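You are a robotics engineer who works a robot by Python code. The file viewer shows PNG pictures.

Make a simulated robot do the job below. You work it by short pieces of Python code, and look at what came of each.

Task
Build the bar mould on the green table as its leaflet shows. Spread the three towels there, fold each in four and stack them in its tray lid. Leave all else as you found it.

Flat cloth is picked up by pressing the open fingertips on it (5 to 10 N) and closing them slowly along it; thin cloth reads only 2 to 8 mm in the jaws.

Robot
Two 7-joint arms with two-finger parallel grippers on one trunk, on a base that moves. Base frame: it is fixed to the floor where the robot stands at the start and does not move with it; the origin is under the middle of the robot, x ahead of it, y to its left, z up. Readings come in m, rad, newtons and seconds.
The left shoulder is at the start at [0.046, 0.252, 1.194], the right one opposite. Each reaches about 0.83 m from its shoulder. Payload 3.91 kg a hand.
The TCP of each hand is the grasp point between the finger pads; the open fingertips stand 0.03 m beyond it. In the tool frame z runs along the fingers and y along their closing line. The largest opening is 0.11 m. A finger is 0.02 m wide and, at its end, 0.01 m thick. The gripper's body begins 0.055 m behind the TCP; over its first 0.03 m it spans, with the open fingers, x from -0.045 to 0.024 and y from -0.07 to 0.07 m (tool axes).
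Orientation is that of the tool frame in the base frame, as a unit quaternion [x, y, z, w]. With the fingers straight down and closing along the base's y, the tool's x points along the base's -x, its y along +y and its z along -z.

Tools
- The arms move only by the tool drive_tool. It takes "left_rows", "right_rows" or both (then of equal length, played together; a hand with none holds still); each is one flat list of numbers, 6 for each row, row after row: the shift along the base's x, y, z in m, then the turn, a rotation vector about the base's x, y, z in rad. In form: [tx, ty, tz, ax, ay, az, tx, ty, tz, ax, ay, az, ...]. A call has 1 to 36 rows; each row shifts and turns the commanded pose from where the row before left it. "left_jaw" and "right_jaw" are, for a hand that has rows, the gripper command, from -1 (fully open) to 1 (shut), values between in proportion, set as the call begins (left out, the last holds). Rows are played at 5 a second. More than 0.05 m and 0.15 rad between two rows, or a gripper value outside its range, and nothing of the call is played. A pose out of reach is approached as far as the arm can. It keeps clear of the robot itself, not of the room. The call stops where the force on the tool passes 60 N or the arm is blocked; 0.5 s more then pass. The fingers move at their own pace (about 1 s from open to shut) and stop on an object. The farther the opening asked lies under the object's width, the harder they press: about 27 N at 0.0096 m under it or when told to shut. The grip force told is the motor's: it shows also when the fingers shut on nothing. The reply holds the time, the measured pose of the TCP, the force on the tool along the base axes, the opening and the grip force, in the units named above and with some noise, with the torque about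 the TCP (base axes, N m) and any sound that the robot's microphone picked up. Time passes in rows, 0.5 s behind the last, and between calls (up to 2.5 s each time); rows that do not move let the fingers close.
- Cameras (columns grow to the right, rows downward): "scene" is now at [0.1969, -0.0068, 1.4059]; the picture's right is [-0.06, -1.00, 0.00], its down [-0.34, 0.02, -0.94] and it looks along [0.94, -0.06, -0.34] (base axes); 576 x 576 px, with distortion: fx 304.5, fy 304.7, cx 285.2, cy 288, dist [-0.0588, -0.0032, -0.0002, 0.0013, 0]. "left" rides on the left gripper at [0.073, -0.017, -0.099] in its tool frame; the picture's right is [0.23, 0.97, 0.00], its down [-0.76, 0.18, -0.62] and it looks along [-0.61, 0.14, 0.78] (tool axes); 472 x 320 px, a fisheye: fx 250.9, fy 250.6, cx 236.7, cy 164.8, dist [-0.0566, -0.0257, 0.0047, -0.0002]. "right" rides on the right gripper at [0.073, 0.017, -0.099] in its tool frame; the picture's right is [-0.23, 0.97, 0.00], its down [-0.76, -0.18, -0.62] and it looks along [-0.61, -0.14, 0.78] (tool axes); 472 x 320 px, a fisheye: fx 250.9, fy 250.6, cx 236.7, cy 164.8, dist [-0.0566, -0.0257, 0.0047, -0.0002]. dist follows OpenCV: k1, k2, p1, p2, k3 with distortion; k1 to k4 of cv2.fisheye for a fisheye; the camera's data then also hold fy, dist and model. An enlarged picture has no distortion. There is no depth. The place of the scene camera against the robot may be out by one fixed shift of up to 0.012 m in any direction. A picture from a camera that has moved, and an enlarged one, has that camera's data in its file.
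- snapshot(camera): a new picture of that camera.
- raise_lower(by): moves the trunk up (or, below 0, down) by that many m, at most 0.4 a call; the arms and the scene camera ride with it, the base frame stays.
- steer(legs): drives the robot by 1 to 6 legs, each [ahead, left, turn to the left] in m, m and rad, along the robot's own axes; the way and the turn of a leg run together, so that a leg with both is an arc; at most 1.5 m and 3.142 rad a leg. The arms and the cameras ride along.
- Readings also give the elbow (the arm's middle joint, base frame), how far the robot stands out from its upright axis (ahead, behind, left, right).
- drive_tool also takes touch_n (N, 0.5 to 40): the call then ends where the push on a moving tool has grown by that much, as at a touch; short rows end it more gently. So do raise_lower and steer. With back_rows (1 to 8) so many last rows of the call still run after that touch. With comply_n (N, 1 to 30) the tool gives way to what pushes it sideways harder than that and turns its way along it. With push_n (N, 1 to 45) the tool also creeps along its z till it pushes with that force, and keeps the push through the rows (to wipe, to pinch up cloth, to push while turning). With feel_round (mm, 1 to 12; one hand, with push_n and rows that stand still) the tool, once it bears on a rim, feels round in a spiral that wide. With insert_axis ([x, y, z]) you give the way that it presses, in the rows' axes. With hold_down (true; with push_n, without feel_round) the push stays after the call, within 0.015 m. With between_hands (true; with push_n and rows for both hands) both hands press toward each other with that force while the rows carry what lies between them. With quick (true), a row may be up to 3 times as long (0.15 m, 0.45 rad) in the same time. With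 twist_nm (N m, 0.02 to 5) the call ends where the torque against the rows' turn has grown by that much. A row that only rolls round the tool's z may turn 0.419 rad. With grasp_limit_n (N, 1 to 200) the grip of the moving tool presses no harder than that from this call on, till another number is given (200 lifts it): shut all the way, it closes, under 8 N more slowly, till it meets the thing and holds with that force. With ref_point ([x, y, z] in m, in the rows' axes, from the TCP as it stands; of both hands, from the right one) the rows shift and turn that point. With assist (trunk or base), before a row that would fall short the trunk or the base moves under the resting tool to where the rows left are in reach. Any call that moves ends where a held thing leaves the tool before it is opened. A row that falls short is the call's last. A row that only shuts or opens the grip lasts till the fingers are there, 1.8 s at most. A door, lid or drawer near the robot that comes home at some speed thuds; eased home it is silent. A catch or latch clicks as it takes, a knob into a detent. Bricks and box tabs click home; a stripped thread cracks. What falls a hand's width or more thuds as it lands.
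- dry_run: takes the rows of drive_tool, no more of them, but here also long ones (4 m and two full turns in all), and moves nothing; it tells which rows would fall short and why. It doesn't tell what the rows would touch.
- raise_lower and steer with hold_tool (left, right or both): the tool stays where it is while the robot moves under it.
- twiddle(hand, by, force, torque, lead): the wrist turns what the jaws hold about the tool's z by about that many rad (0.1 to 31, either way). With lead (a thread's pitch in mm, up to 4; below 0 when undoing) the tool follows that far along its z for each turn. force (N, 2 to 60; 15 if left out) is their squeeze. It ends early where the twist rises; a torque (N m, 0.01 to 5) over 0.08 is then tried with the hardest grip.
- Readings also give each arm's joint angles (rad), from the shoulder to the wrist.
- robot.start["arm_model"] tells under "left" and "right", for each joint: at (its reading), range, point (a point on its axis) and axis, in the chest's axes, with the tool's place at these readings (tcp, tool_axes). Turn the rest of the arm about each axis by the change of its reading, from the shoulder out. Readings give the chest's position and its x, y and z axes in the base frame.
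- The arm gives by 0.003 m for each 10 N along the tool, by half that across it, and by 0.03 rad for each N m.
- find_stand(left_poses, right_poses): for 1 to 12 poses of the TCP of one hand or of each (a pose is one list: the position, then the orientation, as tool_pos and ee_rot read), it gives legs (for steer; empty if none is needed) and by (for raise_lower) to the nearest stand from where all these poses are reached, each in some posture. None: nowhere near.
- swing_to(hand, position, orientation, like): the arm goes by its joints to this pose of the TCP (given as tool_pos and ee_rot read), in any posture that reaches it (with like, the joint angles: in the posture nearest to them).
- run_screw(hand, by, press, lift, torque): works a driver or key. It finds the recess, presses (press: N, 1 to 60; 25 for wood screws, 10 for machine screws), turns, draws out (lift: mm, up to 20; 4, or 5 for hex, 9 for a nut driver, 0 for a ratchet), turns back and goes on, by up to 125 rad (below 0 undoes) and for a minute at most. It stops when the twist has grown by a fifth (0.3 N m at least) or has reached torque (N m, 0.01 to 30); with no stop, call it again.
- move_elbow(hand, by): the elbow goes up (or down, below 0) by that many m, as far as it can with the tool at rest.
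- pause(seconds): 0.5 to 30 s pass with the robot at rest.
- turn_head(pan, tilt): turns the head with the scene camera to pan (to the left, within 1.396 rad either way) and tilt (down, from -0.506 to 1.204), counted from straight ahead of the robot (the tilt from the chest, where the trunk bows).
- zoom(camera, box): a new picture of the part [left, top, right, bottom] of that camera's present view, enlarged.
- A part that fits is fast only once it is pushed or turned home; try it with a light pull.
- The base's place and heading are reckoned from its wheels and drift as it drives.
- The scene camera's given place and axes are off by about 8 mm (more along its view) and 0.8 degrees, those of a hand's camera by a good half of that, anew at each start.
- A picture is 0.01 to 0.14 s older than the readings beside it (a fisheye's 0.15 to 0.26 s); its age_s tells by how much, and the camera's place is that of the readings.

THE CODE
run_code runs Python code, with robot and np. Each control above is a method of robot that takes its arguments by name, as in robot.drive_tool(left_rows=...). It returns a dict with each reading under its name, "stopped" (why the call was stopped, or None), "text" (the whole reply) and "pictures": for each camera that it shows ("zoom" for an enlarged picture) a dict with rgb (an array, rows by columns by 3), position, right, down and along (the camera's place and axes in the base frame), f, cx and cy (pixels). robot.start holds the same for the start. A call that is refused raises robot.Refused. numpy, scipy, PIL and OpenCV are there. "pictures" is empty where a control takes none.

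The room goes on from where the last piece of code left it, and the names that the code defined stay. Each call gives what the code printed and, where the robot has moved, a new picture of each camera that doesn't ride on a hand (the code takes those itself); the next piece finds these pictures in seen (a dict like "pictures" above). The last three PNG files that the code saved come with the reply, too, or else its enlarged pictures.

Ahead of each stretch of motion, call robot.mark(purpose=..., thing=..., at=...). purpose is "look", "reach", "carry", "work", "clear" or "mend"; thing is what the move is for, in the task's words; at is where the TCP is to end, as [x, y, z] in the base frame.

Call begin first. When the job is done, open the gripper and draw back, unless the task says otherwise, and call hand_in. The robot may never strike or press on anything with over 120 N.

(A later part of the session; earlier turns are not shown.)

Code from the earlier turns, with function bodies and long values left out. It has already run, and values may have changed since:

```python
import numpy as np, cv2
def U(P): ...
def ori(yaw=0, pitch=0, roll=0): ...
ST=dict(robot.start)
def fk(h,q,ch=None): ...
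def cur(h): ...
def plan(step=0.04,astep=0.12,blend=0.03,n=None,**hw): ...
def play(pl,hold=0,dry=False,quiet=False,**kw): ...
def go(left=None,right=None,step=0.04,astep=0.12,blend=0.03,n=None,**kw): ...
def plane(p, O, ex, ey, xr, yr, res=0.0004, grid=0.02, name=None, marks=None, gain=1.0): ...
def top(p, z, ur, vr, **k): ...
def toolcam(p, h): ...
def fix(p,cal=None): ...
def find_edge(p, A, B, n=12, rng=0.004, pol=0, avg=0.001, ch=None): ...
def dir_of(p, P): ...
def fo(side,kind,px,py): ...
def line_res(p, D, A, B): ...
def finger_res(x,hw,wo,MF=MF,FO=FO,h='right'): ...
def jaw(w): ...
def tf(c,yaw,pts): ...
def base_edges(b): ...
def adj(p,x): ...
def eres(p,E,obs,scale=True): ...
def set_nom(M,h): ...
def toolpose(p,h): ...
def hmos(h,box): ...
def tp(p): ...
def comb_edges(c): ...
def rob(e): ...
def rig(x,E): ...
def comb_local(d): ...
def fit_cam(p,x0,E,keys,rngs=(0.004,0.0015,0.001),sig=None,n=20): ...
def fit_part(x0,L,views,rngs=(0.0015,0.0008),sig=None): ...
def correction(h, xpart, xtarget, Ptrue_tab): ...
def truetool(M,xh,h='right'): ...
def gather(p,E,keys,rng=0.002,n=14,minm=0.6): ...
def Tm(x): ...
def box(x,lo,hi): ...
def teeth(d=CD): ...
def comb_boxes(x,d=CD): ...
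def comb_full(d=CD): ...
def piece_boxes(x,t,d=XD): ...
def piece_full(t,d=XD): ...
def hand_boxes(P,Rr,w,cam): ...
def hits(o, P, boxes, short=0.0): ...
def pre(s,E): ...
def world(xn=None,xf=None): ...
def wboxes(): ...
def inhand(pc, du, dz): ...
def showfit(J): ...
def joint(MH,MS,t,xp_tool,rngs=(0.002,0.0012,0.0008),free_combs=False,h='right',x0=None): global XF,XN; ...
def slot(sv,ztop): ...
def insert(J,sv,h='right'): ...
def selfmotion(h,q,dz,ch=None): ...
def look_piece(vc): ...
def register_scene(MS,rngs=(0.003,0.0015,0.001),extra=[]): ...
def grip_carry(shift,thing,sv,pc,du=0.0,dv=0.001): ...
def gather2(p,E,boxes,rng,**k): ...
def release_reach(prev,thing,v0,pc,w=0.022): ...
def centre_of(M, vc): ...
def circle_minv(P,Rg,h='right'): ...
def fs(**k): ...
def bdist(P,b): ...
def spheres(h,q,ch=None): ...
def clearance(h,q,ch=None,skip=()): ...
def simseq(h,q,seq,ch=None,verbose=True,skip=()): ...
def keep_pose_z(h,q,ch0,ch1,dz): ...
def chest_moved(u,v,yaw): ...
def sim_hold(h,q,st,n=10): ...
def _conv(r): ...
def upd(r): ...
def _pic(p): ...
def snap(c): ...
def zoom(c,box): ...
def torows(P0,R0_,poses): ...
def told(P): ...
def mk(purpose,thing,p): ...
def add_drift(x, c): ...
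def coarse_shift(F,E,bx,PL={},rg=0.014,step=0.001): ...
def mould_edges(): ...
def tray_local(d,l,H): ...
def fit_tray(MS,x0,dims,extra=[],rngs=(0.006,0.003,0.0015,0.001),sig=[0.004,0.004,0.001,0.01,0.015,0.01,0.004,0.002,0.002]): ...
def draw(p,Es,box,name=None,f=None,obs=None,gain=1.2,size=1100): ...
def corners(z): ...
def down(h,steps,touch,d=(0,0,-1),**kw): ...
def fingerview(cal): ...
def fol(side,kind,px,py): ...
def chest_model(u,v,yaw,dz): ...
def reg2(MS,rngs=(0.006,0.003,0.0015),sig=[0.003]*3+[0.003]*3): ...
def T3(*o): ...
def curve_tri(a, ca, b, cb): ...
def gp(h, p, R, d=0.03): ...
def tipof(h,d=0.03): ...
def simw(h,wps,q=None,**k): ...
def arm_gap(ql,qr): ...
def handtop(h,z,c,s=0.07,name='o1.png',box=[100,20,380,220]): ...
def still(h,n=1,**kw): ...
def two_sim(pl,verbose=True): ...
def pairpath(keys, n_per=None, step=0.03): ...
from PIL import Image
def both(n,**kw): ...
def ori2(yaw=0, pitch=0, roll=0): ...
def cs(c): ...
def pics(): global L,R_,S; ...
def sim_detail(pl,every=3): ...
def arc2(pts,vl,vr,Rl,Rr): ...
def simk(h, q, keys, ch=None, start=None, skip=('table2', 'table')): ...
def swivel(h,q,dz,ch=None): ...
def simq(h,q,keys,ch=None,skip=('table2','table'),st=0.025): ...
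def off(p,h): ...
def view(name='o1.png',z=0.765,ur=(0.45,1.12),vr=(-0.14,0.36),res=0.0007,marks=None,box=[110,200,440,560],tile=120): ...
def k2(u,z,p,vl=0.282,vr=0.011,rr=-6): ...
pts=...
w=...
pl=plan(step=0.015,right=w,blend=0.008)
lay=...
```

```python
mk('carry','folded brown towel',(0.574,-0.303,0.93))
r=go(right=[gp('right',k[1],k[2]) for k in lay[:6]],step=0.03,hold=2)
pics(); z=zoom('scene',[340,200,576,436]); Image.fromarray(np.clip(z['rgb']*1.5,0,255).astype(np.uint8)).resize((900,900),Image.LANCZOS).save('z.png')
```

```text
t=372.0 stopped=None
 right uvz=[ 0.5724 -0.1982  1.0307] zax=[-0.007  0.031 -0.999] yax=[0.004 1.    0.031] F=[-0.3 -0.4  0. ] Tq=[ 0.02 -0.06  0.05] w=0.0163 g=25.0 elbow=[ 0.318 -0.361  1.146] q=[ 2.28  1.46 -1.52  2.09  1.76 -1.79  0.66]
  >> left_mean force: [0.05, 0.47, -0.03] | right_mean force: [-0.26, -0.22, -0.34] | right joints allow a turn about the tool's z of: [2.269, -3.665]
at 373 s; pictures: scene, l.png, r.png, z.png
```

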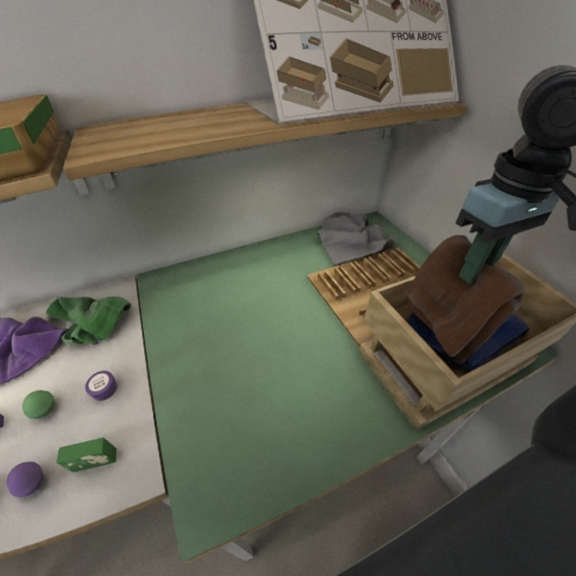

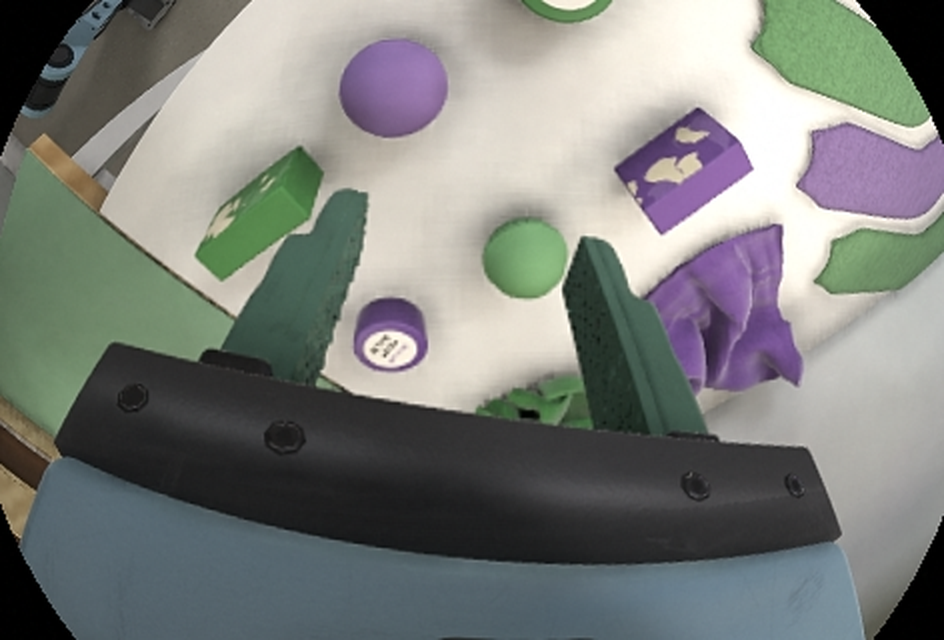

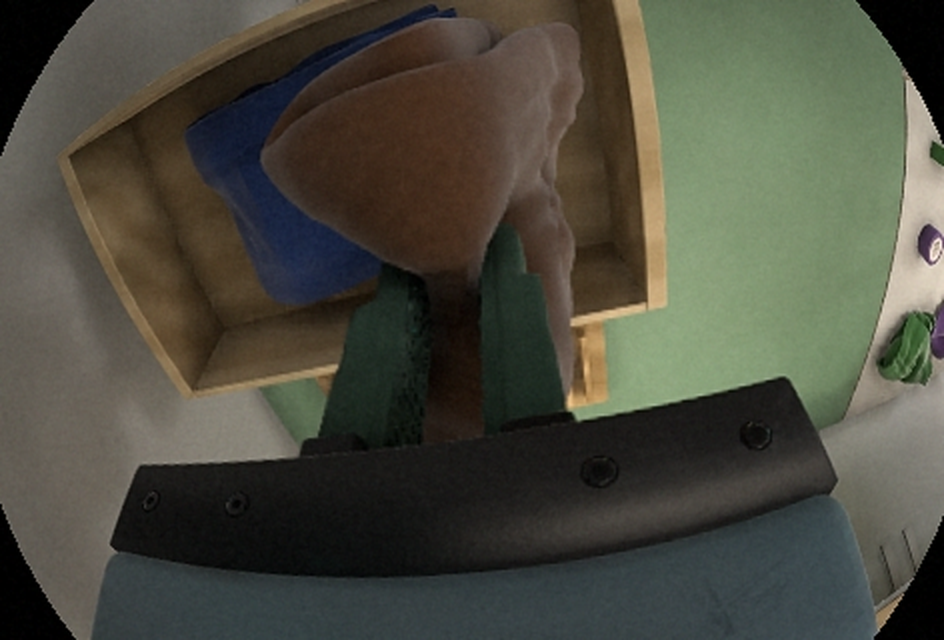

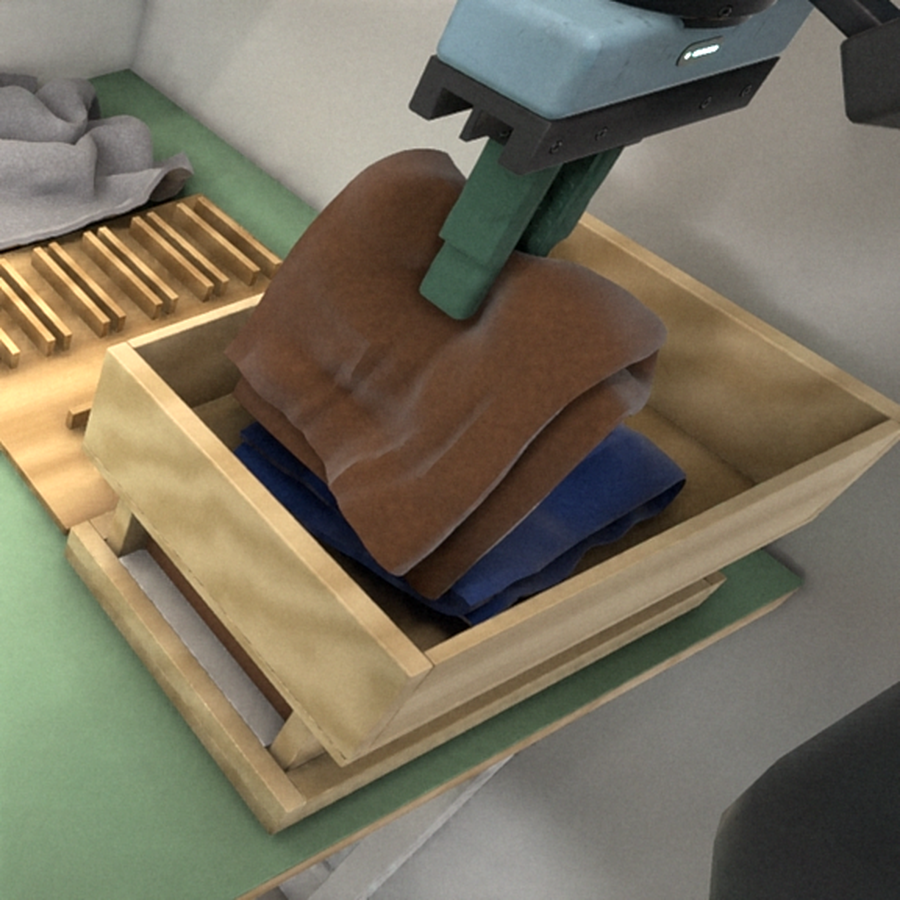

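```python
ks=[((0.574,-0.218,0.972),ori2(0,-1,1)),((0.574,-0.27,0.92),ori2(0,-3,0)),((0.574,-0.302,0.90),ori2(0,-3,0))]
r=go(right=[gp('right',*k) for k in ks],step=0.018,blend=0.015,hold=2)
pics(); z=zoom('scene',[360,230,560,430]); Image.fromarray(np.clip(z['rgb']*1.5,0,255).astype(np.uint8)).resize((900,900),Image.LANCZOS).save('z.png')
```

```text
t=375.0 stopped=None
 right uvz=[ 0.576  -0.301   0.9307] zax=[-0.051  0.004 -0.999] yax=[0.004 1.    0.004] F=[-0.4  0.5  1.1] Tq=[ 0.14 -0.06  0.03] w=0.0160 g=25.2 elbow=[ 0.284 -0.366  1.128] q=[ 2.07  1.58 -1.62  1.88  1.58 -1.59  0.31]
  >> left_mean force: [0.05, 0.45, -0.01] | right_mean force: [-0.05, 0.44, 0.88] | right joints allow a turn about the tool's z of: [2.618, -3.316]
at 375 s; pictures: scene, l.png, r.png, z.png
```

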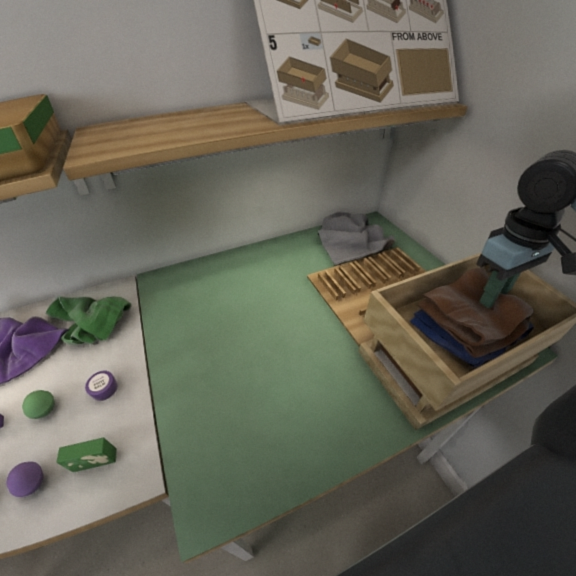

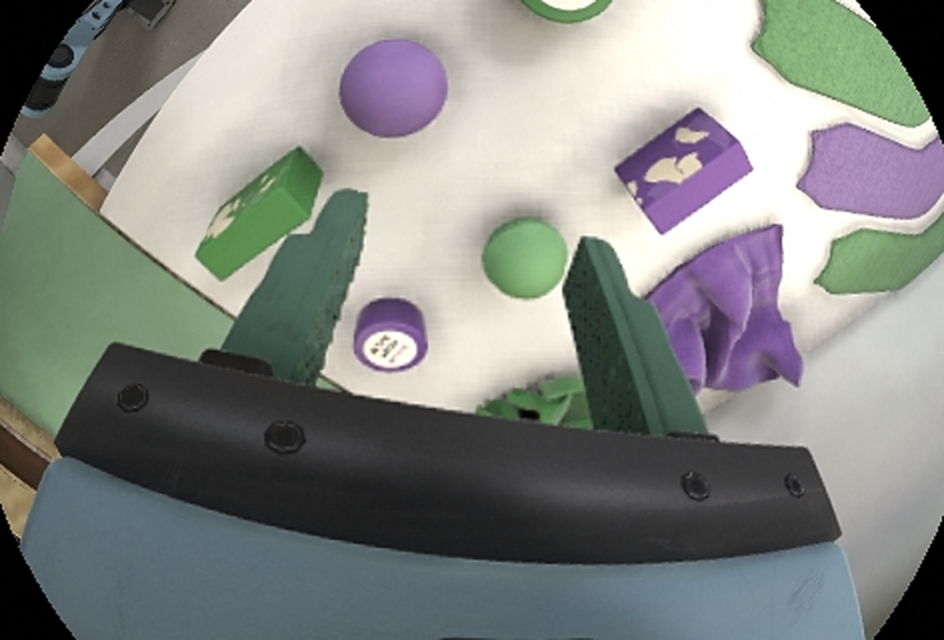

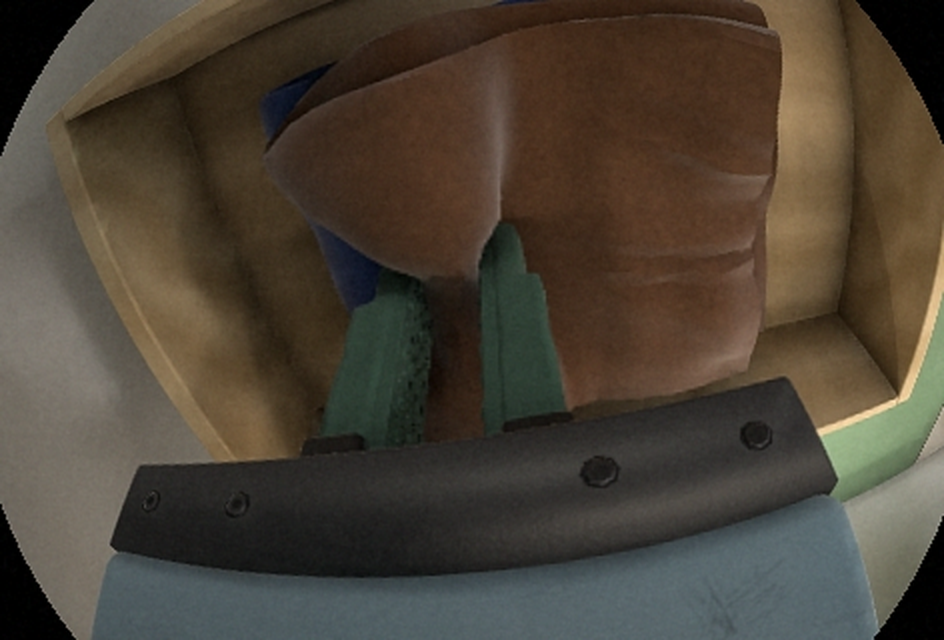

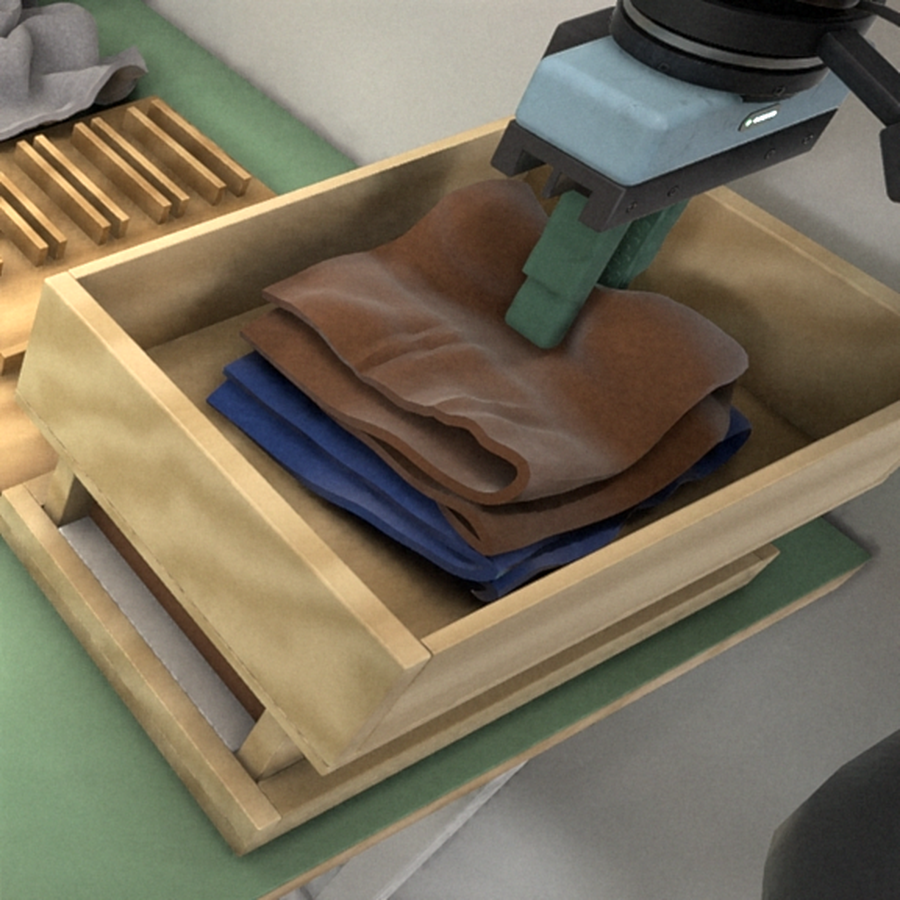

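```python
mk('clear','folded brown towel',(0.585,-0.28,1.02))
r=go(right=[gp('right',(0.574,-0.302,0.895),ori2(0,-3,0))],step=0.01,hold=3,right_jaw=jaw(0.08))
ks=[((0.574,-0.302,0.935),ori2(0,-3,0)),((0.585,-0.28,0.99),ori2(0,3,2))]
r=go(right=[gp('right',*k) for k in ks],step=0.025,blend=0.015,hold=2)
z=zoom('scene',[385,255,555,405]); Image.fromarray(np.clip(z['rgb']*1.6,0,255).astype(np.uint8)).resize((900,900),Image.LANCZOS).save('z.png')
z=zoom('scene',[310,195,400,285]); Image.fromarray(np.clip(z['rgb']*1.7,0,255).astype(np.uint8)).resize((1000,1000),Image.LANCZOS).save('z2.png')
M=view(ur=(0.82,1.13),vr=(-0.5,-0.05),box=[290,195,440,320],res=0.0005,tile=80,z=0.77)
```

```text
t=375.9 stopped=None
 right uvz=[ 0.5756 -0.3024  0.9248] zax=[-0.052 -0.002 -0.999] yax=[ 0.     1.    -0.002] F=[-0.6 -0.9  1.2] Tq=[ 0.05 -0.06  0.  ] w=0.0797 g=0.1 elbow=[ 0.284 -0.366  1.128] q=[ 2.06  1.57 -1.62  1.88  1.57 -1.58  0.3 ]
  >> left_mean force: [0.04, 0.46, -0.01] | right_mean force: [-0.55, -0.62, 1.05] | right joints allow a turn about the tool's z of: [2.618, -3.316]
t=377.7 stopped=None
 right uvz=[ 0.5832 -0.2806  1.0193] zax=[ 0.053  0.035 -0.998] yax=[-0.003  0.999  0.034] F=[-0.1 -0.3  0.2] Tq=[ 0.03 -0.01  0.  ] w=0.0797 g=0.2 elbow=[ 0.284 -0.365  1.136] q=[ 2.16  1.57 -1.44  1.92  1.67 -1.74  0.37]
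  >> left_mean force: [0.06, 0.47, -0.04] | right_mean force: [-0.03, -0.1, 0.42] | right joints allow a turn about the tool's z of: [2.618, -3.316]
at 378 s; pictures: scene, z.png, z2.png, o1.png
```

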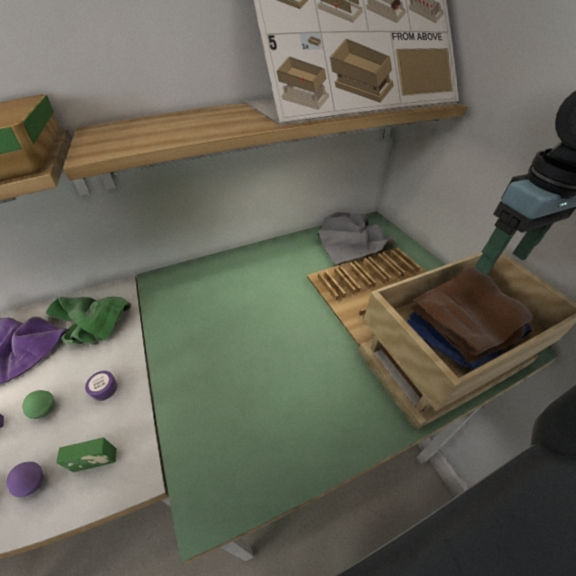

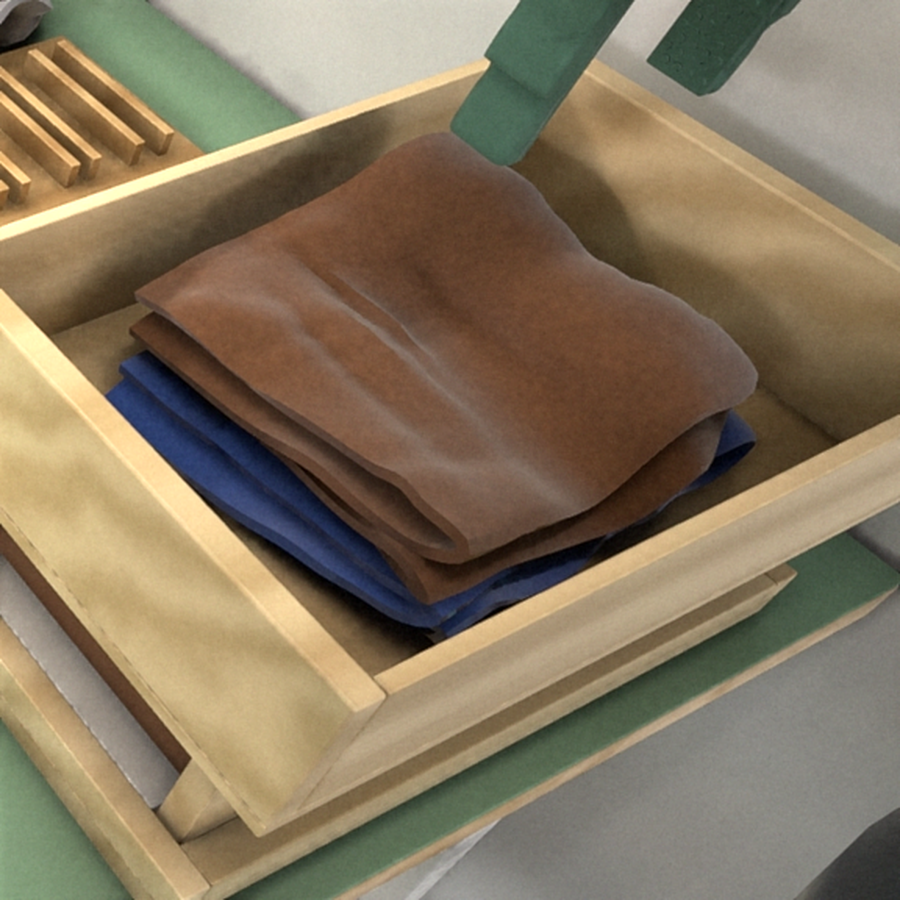

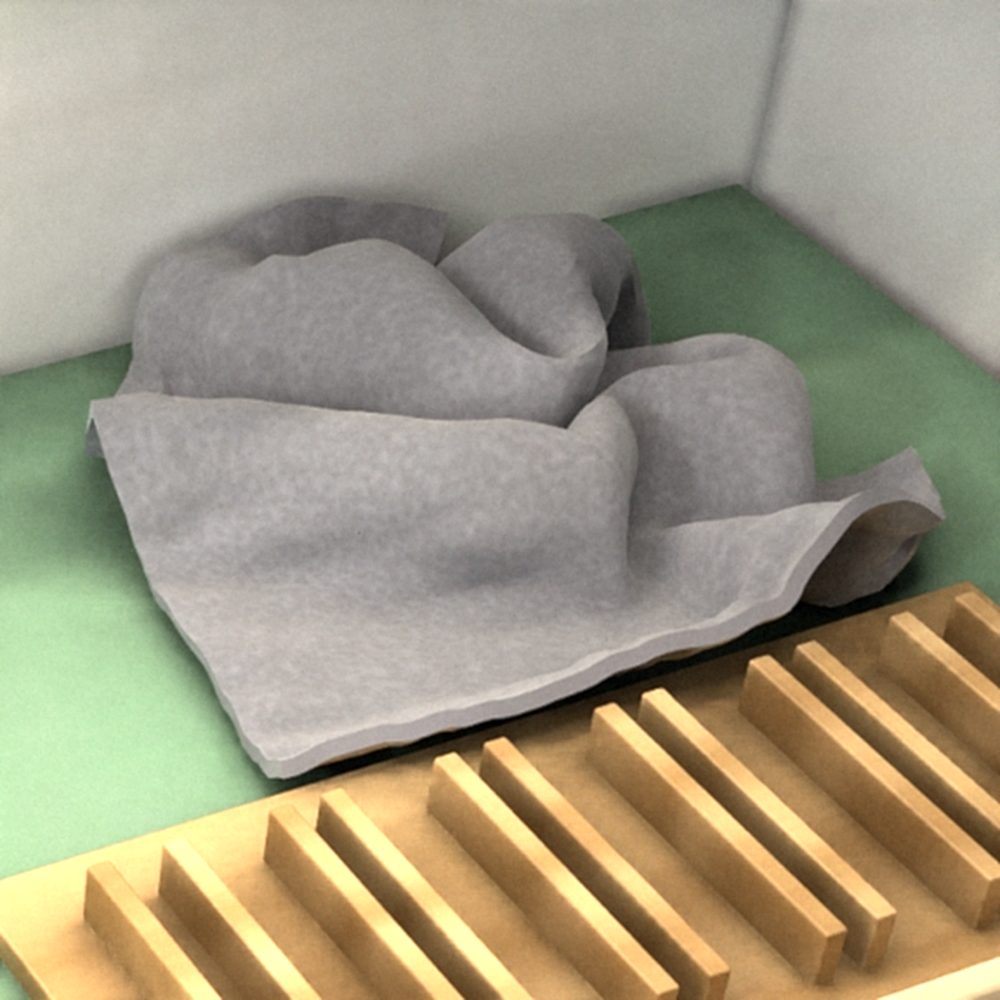

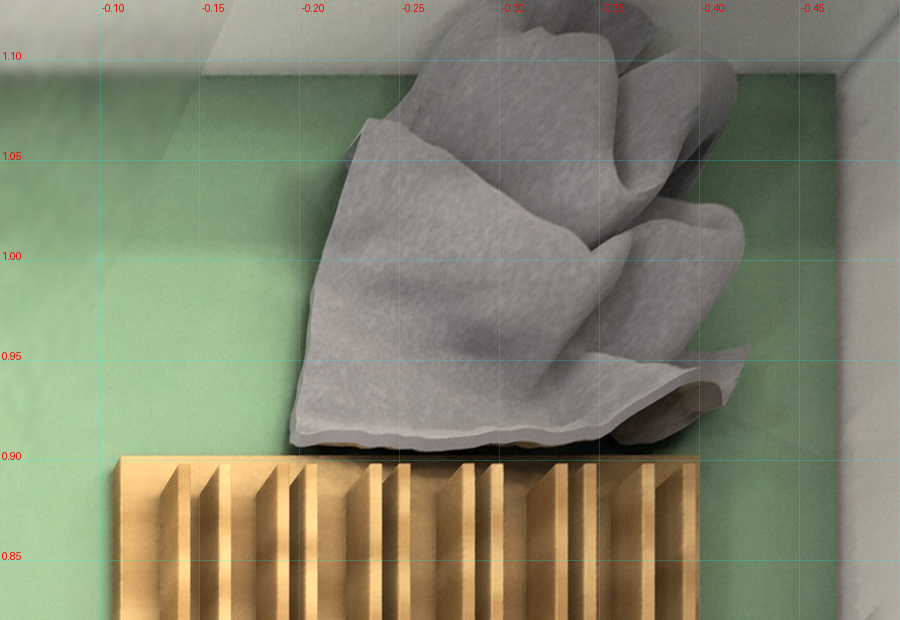

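```python
qr=ST['right_joint angles']; print(np.round(qr,2))
for dz in (0,0.04,0.07):
  q1=simq('right',qr,[((0.68,-0.24,1.0),ori(-5,15)),((0.78,-0.22,0.93),ori(-10,25))])[0]
  q1=swivel('right',q1,dz) if dz else q1
  print('dz',dz,q1.round(2))
  for yaw,p in ((0,30),(0,36),(-20,30),(-20,36),(-40,36),(-40,40)):
    tip=(0.926,-0.215,0.772)
    q,w,mg,er,j6=simq('right',q1,[((0.89,-0.21,0.83),ori(yaw,p)),(tip,ori(yaw,p))],skip=('table2','table','rack'))
    print('  ',yaw,p,q.round(2),w,mg,er,U(fk('right',q)[2][3]).round(3))
```

```text
[ 2.16  1.57 -1.44  1.92  1.67 -1.74  0.37]
dz 0 [ 2.01  1.19 -1.52  1.71  1.27 -1.26  0.74]
   0 30 [ 1.74  0.69 -1.52  0.8   1.42 -0.78  0.16] (0.011, 'fore', 'trayF') 0.76 0.0 [ 0.519 -0.22   1.047]
   0 36 [ 1.72  0.76 -1.55  0.93  1.32 -0.65  0.29] (-0.006, 'fore', 'trayF') 0.83 0.0 [ 0.504 -0.239  1.045]
   -20 30 [ 1.77  0.64 -1.57  0.84  1.16 -0.87  0.72] (0.015, 'fore', 'trayF') 0.79 0.0 [ 0.528 -0.208  1.049]
   -20 36 [ 1.75  0.7  -1.6   0.97  0.99 -0.8   0.91] (-0.001, 'fore', 'trayF') 0.81 0.0 [ 0.516 -0.224  1.047]
   -40 36 [ 1.76  0.57 -1.61  0.85  0.88 -0.99  1.27] (0.012, 'fore', 'trayF') 0.78 0.0 [ 0.538 -0.188  1.044]
   -40 40 [ 1.75  0.59 -1.62  0.91  0.77 -0.99  1.38] (0.002, 'fore', 'trayF') 0.78 0.0 [ 0.534 -0.193  1.041]
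dz 0.04 [ 2.36  1.17 -1.97  1.71  1.37 -1.12  0.78]
   0 30 [ 1.88  0.67 -1.87  0.8   1.68 -0.67  0.16] (0.02, 'fore', 'trayF') 0.59 0.0 [ 0.528 -0.217  1.073]
   0 36 [ 1.89  0.74 -1.93  0.93  1.55 -0.52  0.32] (0.006, 'fore', 'trayF') 0.58 0.0 [ 0.516 -0.235  1.076]
   -20 30 [ 1.91  0.62 -1.95  0.84  1.41 -0.74  0.78] (0.026, 'fore', 'trayF') 0.57 0.0 [ 0.538 -0.203  1.079]
   -20 36 [ 1.93  0.67 -1.99  0.97  1.19 -0.66  1.01] (0.012, 'fore', 'trayF') 0.56 0.0 [ 0.53  -0.217  1.082]
   -40 36 [ 1.91  0.54 -1.99  0.85  1.13 -0.87  1.37] (0.023, 'fore', 'trayF') 0.55 0.0 [ 0.55  -0.181  1.076]
   -40 40 [ 1.91  0.56 -2.01  0.91  1.   -0.87  1.49] (0.014, 'fore', 'trayF') 0.54 0.0 [ 0.547 -0.186  1.075]
dz 0.07 [ 2.56  1.11 -2.25  1.71  1.45 -1.01  0.8 ]
   0 30 [ 1.94  0.65 -2.05  0.8   1.83 -0.61  0.15] (0.024, 'fore', 'trayF') 0.32 0.0 [ 0.533 -0.213  1.085]
   0 36 [ 1.97  0.71 -2.11  0.93  1.69 -0.45  0.32] (0.012, 'fore', 'trayF') 0.31 0.0 [ 0.523 -0.229  1.091]
   -20 30 [ 1.99  0.59 -2.16  0.84  1.57 -0.66  0.79] (0.032, 'fore', 'trayF') 0.31 0.0 [ 0.545 -0.196  1.095]
   -20 36 [ 2.02  0.62 -2.22  0.97  1.32 -0.57  1.06] (0.02, 'fore', 'trayF') 0.3 0.0 [ 0.538 -0.208  1.102]
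   -40 36 [ 1.99  0.5  -2.22  0.85  1.28 -0.79  1.41] (0.029, 'fore', 'trayF') 0.29 0.0 [ 0.557 -0.172  1.093]
   -40 40 [ 2.    0.51 -2.24  0.91  1.14 -0.79  1.56] (0.02, 'fore', 'trayF') 0.28 0.0 [ 0.555 -0.175  1.094]
at 378 s; pictures: none, as the robot has not moved
```

```python
for dz in (0,0.04):
  q1=simq('right',qr,[((0.68,-0.24,1.0),ori(-5,15)),((0.78,-0.22,0.93),ori(-10,20))])[0]
  q1=swivel('right',q1,dz) if dz else q1
  print('dz',dz,q1.round(2))
  for yaw,p in ((0,18),(0,22),(0,26),(-20,22),(-20,26),(-40,24),(-40,28)):
    tip=(0.926,-0.215,0.772)
    q,w,mg,er,j6=simq('right',q1,[((0.89,-0.21,0.83),ori(yaw,p)),(tip,ori(yaw,p))],skip=('table2','table','rack'))
    print('  ',yaw,p,q.round(2),w,mg,er,U(fk('right',q)[2][3]).round(3))
```

```text
dz 0 [ 2.03  1.14 -1.52  1.63  1.35 -1.33  0.68]
   0 18 [ 1.8   0.32 -1.46  0.07  1.62 -1.04 -0.29] (0.022, 'wrist', 'shelf') 0.03 0.007 [ 0.571 -0.108  1.053]
   0 22 [ 1.77  0.53 -1.48  0.49  1.52 -0.95 -0.04] (0.034, 'fore', 'trayF') 0.46 0.0 [ 0.547 -0.175  1.049]
   0 26 [ 1.76  0.62 -1.5   0.68  1.47 -0.87  0.07] (0.022, 'fore', 'trayF') 0.64 0.0 [ 0.531 -0.202  1.048]
   -20 22 [ 1.79  0.51 -1.53  0.55  1.35 -0.98  0.46] (0.033, 'wrist', 'shelf') 0.51 0.0 [ 0.55  -0.169  1.051]
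   -20 26 [ 1.78  0.59 -1.55  0.72  1.26 -0.92  0.6 ] (0.027, 'fore', 'trayF') 0.68 0.0 [ 0.538 -0.192  1.05 ]
   -40 24 [ 1.79  0.44 -1.55  0.5   1.21 -1.03  0.89] (0.028, 'wrist', 'shelf') 0.46 0.0 [ 0.559 -0.146  1.05 ]
   -40 28 [ 1.78  0.5  -1.58  0.66  1.1  -1.01  1.04] (0.03, 'fore', 'trayF') 0.62 0.0 [ 0.55  -0.167  1.049]
dz 0.04 [ 2.34  1.12 -1.94  1.63  1.46 -1.19  0.71]
   0 18 [ 1.81  0.32 -1.75  0.07  1.9  -1.03 -0.29] (0.022, 'wrist', 'shelf') 0.04 0.007 [ 0.57  -0.109  1.047]
   0 22 [ 1.85  0.52 -1.8   0.49  1.8  -0.88 -0.05] (0.036, 'wrist', 'shelf') 0.46 0.0 [ 0.55  -0.174  1.063]
   0 26 [ 1.86  0.61 -1.83  0.67  1.73 -0.77  0.07] (0.029, 'fore', 'trayF') 0.62 0.0 [ 0.538 -0.2    1.068]
   -20 22 [ 1.88  0.5  -1.87  0.55  1.64 -0.89  0.47] (0.033, 'wrist', 'shelf') 0.51 0.0 [ 0.555 -0.167  1.067]
   -20 26 [ 1.9   0.57 -1.9   0.72  1.53 -0.81  0.63] (0.035, 'fore', 'trayF') 0.6 0.0 [ 0.545 -0.189  1.074]
   -40 24 [ 1.88  0.43 -1.9   0.5   1.51 -0.95  0.91] (0.028, 'wrist', 'shelf') 0.46 0.0 [ 0.563 -0.144  1.065]
   -40 28 [ 1.9   0.49 -1.94  0.66  1.39 -0.91  1.08] (0.04, 'fore', 'trayF') 0.57 0.0 [ 0.557 -0.163  1.071]
at 378 s; pictures: none, as the robot has not moved
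```

```python
ks=[('a',(0.68,-0.25,1.0),ori(-6,13)),('b',(0.79,-0.225,0.925),ori(-14,21)),('c',(0.895,-0.208,0.825),ori(-22,25))]
simk('right',qr,ks)
mk('reach','grey towel, near left corner',(0.912,-0.21,0.80))
r=go(right=[gp('right',k[1],k[2]) for k in ks],step=0.03,hold=2,right_jaw=jaw(0.05))
pics(); handtop('right',0.772,(0.92,-0.21),s=0.07,name='o2.png')
z=zoom('right',[140,30,320,210]); Image.fromarray(np.rot90(np.clip(z['rgb']*1.5,0,255).astype(np.uint8),2)).resize((944,944),Image.LANCZOS).save('z.png')
```

```text
a        el [ 0.351 -0.353  1.143] q [ 2.16  1.37 -1.44  1.82  1.53 -1.6   0.56] clr (0.044, 'elbow', 'wallR') err 0.000 marg 0.29
b        el [ 0.427 -0.319  1.125] q [ 2.02  1.12 -1.52  1.59  1.31 -1.32  0.75] clr (0.059, 'elbow', 'wallR') err 0.000 marg 0.44
c        el [ 0.513 -0.24   1.08 ] q [ 1.86  0.76 -1.57  1.07  1.2  -1.07  0.81] clr (0.042, 'wrist', 'shelf') err 0.000 marg 0.71
t=381.0 stopped=None
 right uvz=[ 0.8836 -0.2031  0.8517] zax=[ 0.392 -0.157 -0.906] yax=[0.378 0.926 0.004] F=[-0.1 -0.   0.4] Tq=[0.01 0.   0.01] w=0.0499 g=0.1 elbow=[ 0.514 -0.24   1.084] q=[ 1.88  0.76 -1.61  1.07  1.22 -1.06  0.82]
  >> left_mean force: [-0.17, 0.01, 0.27] | right_mean force: [-0.28, -0.1, 0.17] | right joints allow a turn about the tool's z of: [2.269, -3.84]
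at 381 s; pictures: scene, r.png, o2.png, z.png
```

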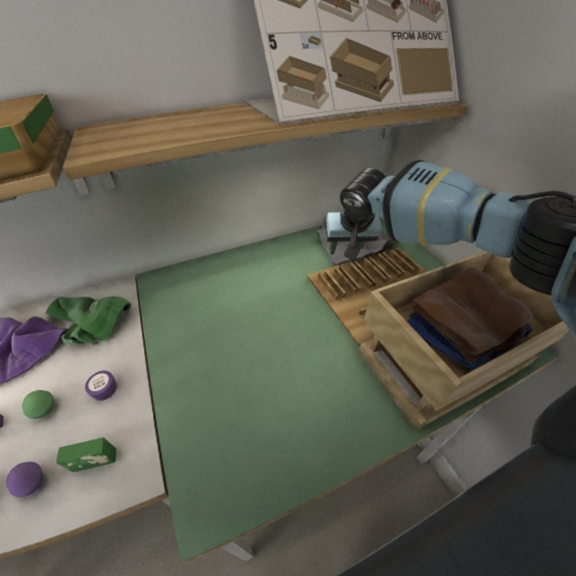

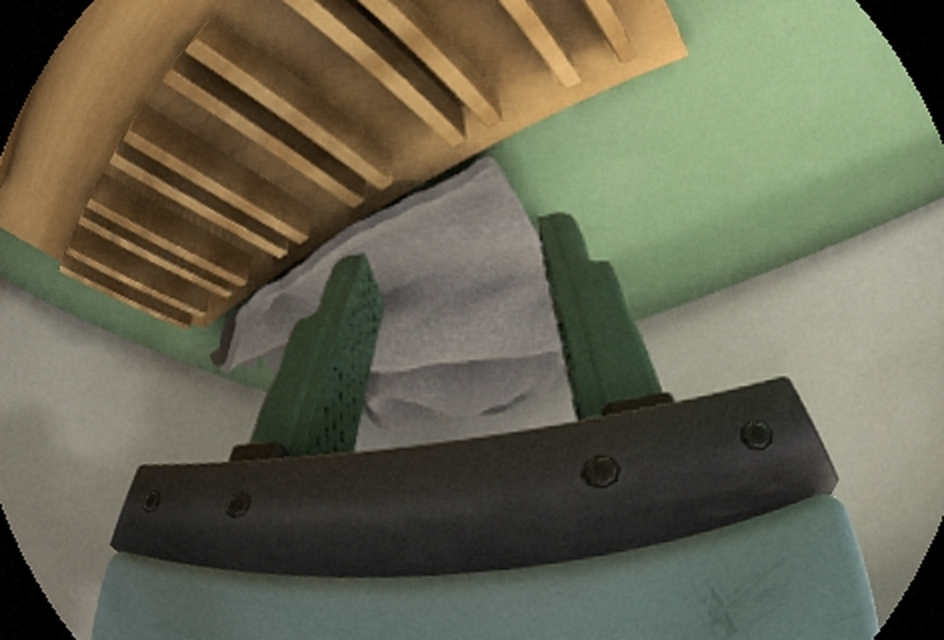

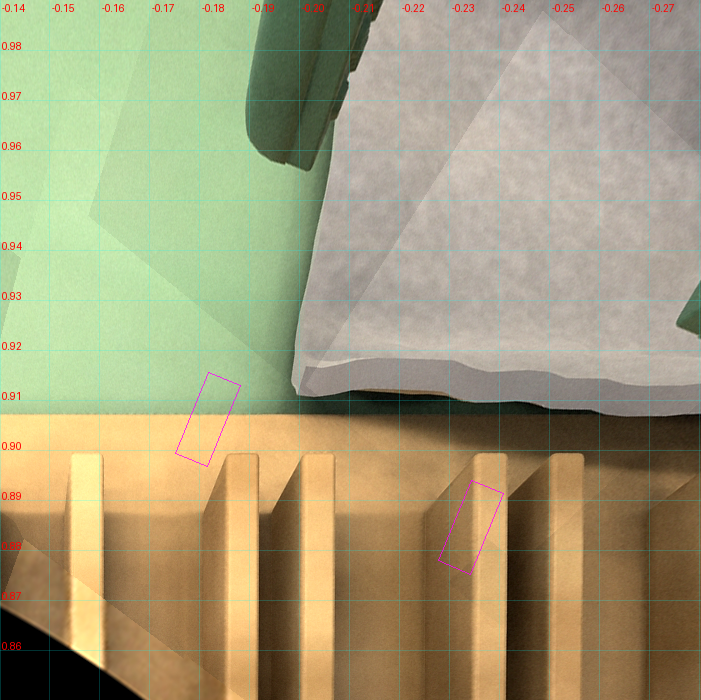

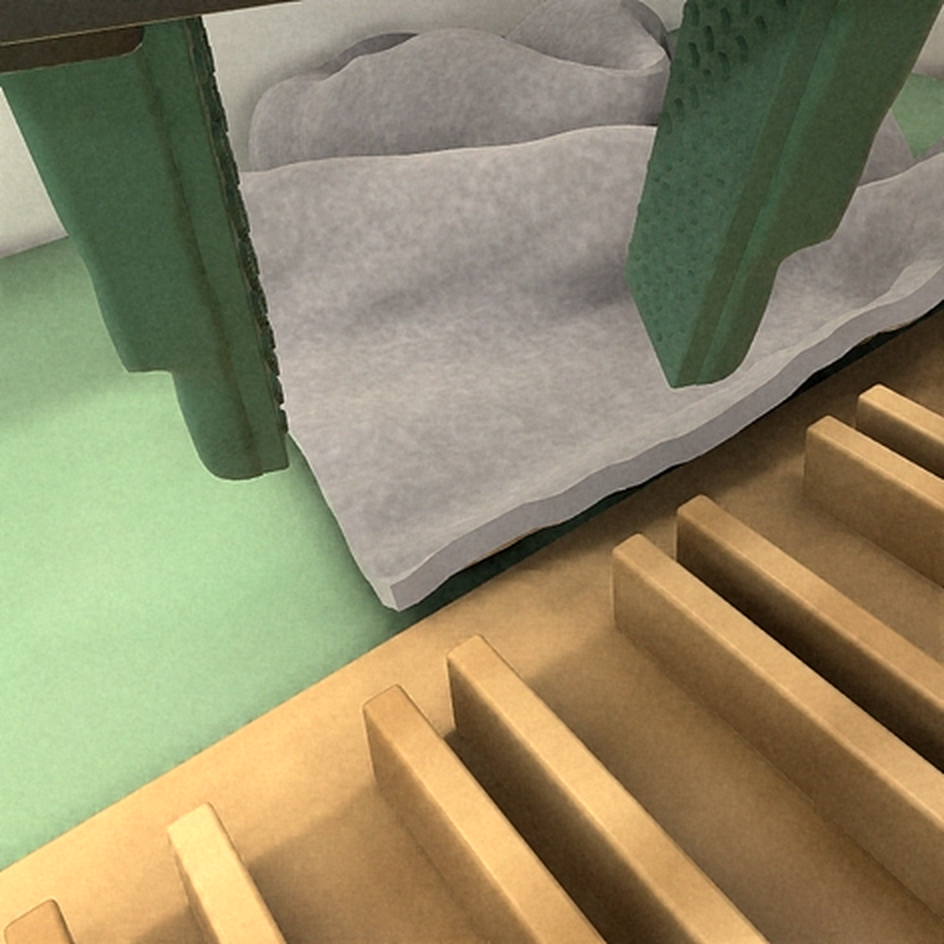

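```python
ks=[('a',(0.926,-0.224,0.803),ori(-8,25)),('b',(0.931,-0.226,0.775),ori(-6,25))]
simk('right',ST['right_joint angles'],ks)
r=go(right=[gp('right',k[1],k[2]) for k in ks],step=0.02,hold=2,right_jaw=jaw(0.04))
handtop('right',0.768,(0.93,-0.22),s=0.05,name='o2.png')
```

```text
a        el [ 0.532 -0.209  1.066] q [ 1.83  0.65 -1.54  0.73  1.41 -0.94  0.28] clr (0.042, 'wrist', 'shelf') err 0.000 marg 0.70
b        el [ 0.541 -0.187  1.05 ] q [ 1.78  0.57 -1.51  0.57  1.46 -0.9   0.13] clr (0.031, 'fore', 'trayF') err 0.000 marg 0.54
t=382.4 stopped=None
 right uvz=[ 0.9182 -0.2243  0.8033] zax=[ 0.419 -0.044 -0.907] yax=[0.105 0.994 0.   ] F=[ 0.1 -0.5  0.8] Tq=[0.06 0.03 0.04] w=0.0397 g=0.0 elbow=[ 0.54  -0.188  1.049] q=[ 1.77  0.57 -1.49  0.58  1.44 -0.9   0.14]
  >> left_mean force: [-0.25, 0.12, 0.24] | right_mean force: [-0.32, -0.27, 0.45] | right joints allow a turn about the tool's z of: [2.793, -3.142]
at 382 s; pictures: scene, o2.png
```

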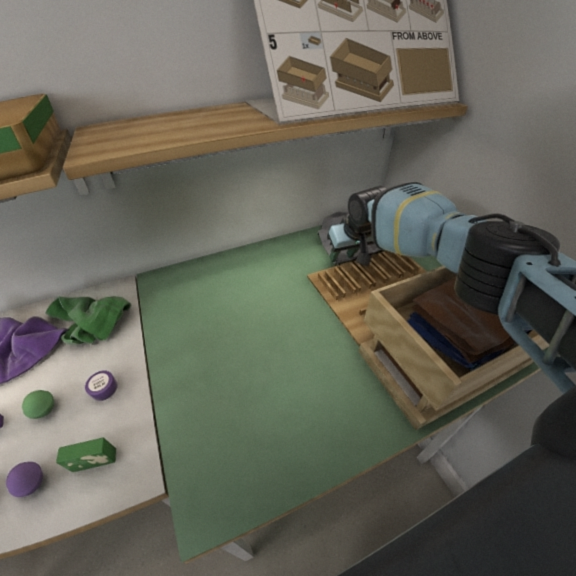

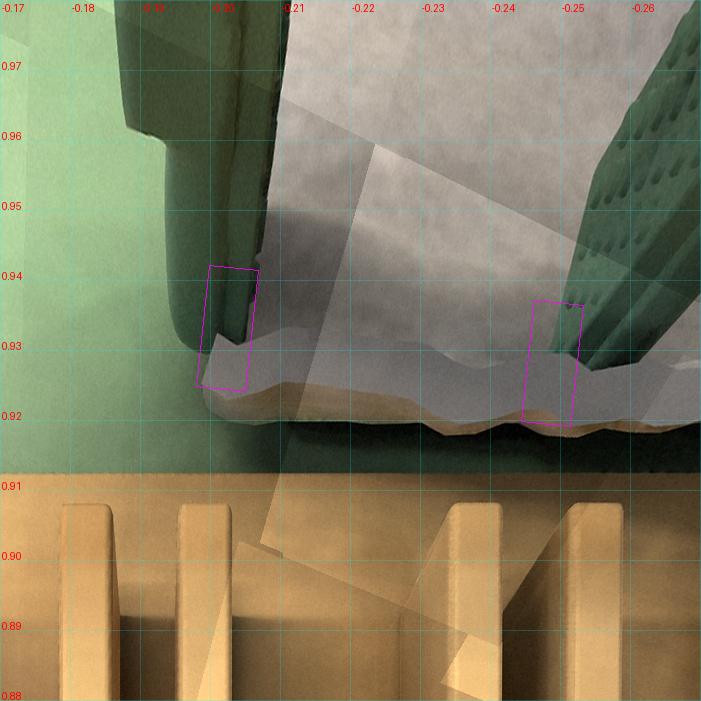

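```python
r=still('right',7,push_n=6); print(tipof('right'))
if ST['right_force'][2]>3.5:
    r=still('right',5,right_jaw=1,push_n=6); print(tipof('right'))
pics()
ks=[('a',(0.938,-0.205,0.785),ori(-4,27)),('b',(0.94,-0.10,0.787),ori(0,28)),('c',(0.92,0.05,0.785),ori(5,28)),('d',(0.85,0.16,0.783),ori(25,22)),('e',(0.74,0.205,0.782),ori(42,12))]
simk('right',ST['right_joint angles'],ks)
```

```text
t=384.0 stopped=None
 right uvz=[ 0.9212 -0.2254  0.7983] zax=[ 0.42  -0.046 -0.906] yax=[ 0.105  0.994 -0.001] F=[-1.8  0.1  4.7] Tq=[-0.04 -0.04  0.01] w=0.0397 g=0.0 elbow=[ 0.545 -0.176  1.046] q=[ 1.76  0.53 -1.47  0.5   1.46 -0.9   0.09]
  >> left_mean force: [-0.25, 0.12, 0.24] | right_mean force: [-0.89, -0.11, 2.59] | right joints allow a turn about the tool's z of: [2.967, -2.967]
[ 0.9338 -0.2268  0.7711]
t=386.6 stopped=None
 right uvz=[ 0.922  -0.2256  0.7982] zax=[ 0.42  -0.041 -0.906] yax=[0.103 0.995 0.002] F=[-1.6 -0.2  5.9] Tq=[ 0.02 -0.05  0.  ] w=0.0042 g=26.4 elbow=[ 0.546 -0.173  1.045] q=[ 1.76  0.52 -1.46  0.48  1.46 -0.9   0.06]
  >> left_mean force: [-0.26, 0.13, 0.22] | right_mean force: [-1.16, 0.0, 6.05] | right joints allow a turn about the tool's z of: [2.967, -2.967]
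[ 0.9346 -0.2268  0.771 ]
a        el [ 0.538 -0.192  1.052] q [ 1.78  0.59 -1.5   0.66  1.4  -0.88  0.19] clr (0.032, 'fore', 'trayF') err 0.000 marg 0.55
b        el [ 0.547 -0.176  1.054] q [ 1.8   0.54 -1.56  0.88  1.27 -0.89  0.45] clr (0.034, 'fore', 'trayF') err 0.000 marg 0.68
c        el [ 0.567 -0.124  1.052] q [ 1.82  0.37 -1.62  1.03  1.12 -0.95  0.73] clr (0.035, 'fore', 'trayF') err 0.000 marg 0.77
d        el [ 0.573 -0.098  1.053] q [ 1.83  0.29 -1.64  1.2   1.21 -1.04  0.57] clr (0.052, 'elbow', 'trayL') err 0.000 marg 0.69
e        el [ 0.575 -0.098  1.06 ] q [ 1.85  0.29 -1.69  1.48  1.29 -1.2   0.52] clr (0.053, 'elbow', 'trayL') err 0.000 marg 0.69
at 387 s; pictures: scene, l.png, r.png
```

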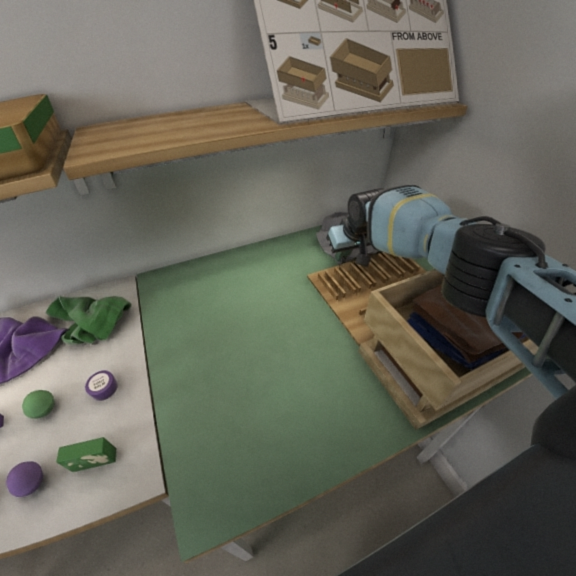

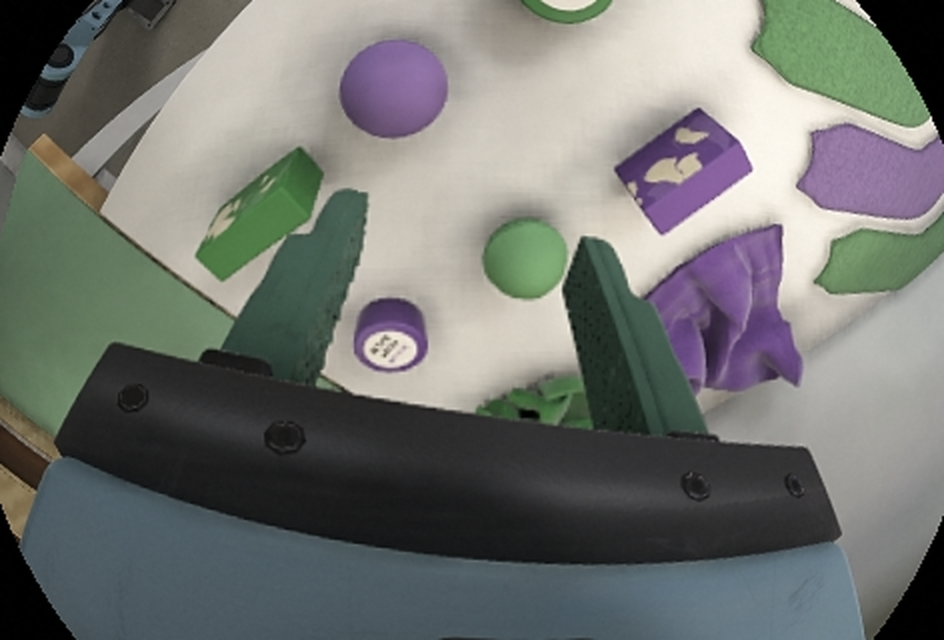

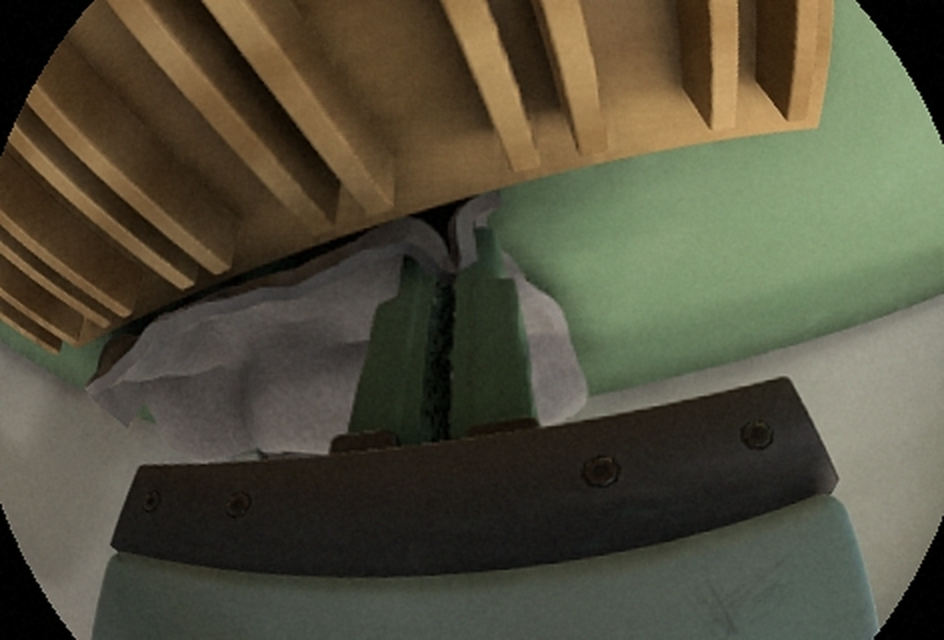

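```python
mk('work','grey towel: draw it out from behind the rack',(0.735,0.20,0.812))
r=go(right=[gp('right',k[1],k[2]) for k in ks],step=0.024,blend=0.03,hold=1)
pics(); M=view(ur=(0.55,1.12),vr=(-0.45,0.36),box=[130,200,430,480],res=0.0008)
```

```text
t=391.6 stopped=None
 right uvz=[0.7348 0.201  0.8087] zax=[ 0.155  0.137 -0.978] yax=[-0.669  0.743 -0.002] F=[-0.2 -0.5  0.2] Tq=[ 0.02 -0.05 -0.07] w=0.0038 g=27.0 elbow=[ 0.574 -0.097  1.055] q=[ 1.83  0.29 -1.67  1.47  1.27 -1.21  0.51]
  >> right joints allow a turn about the tool's z of: [3.316, -3.491]
at 392 s; pictures: scene, l.png, r.png, o1.png
```

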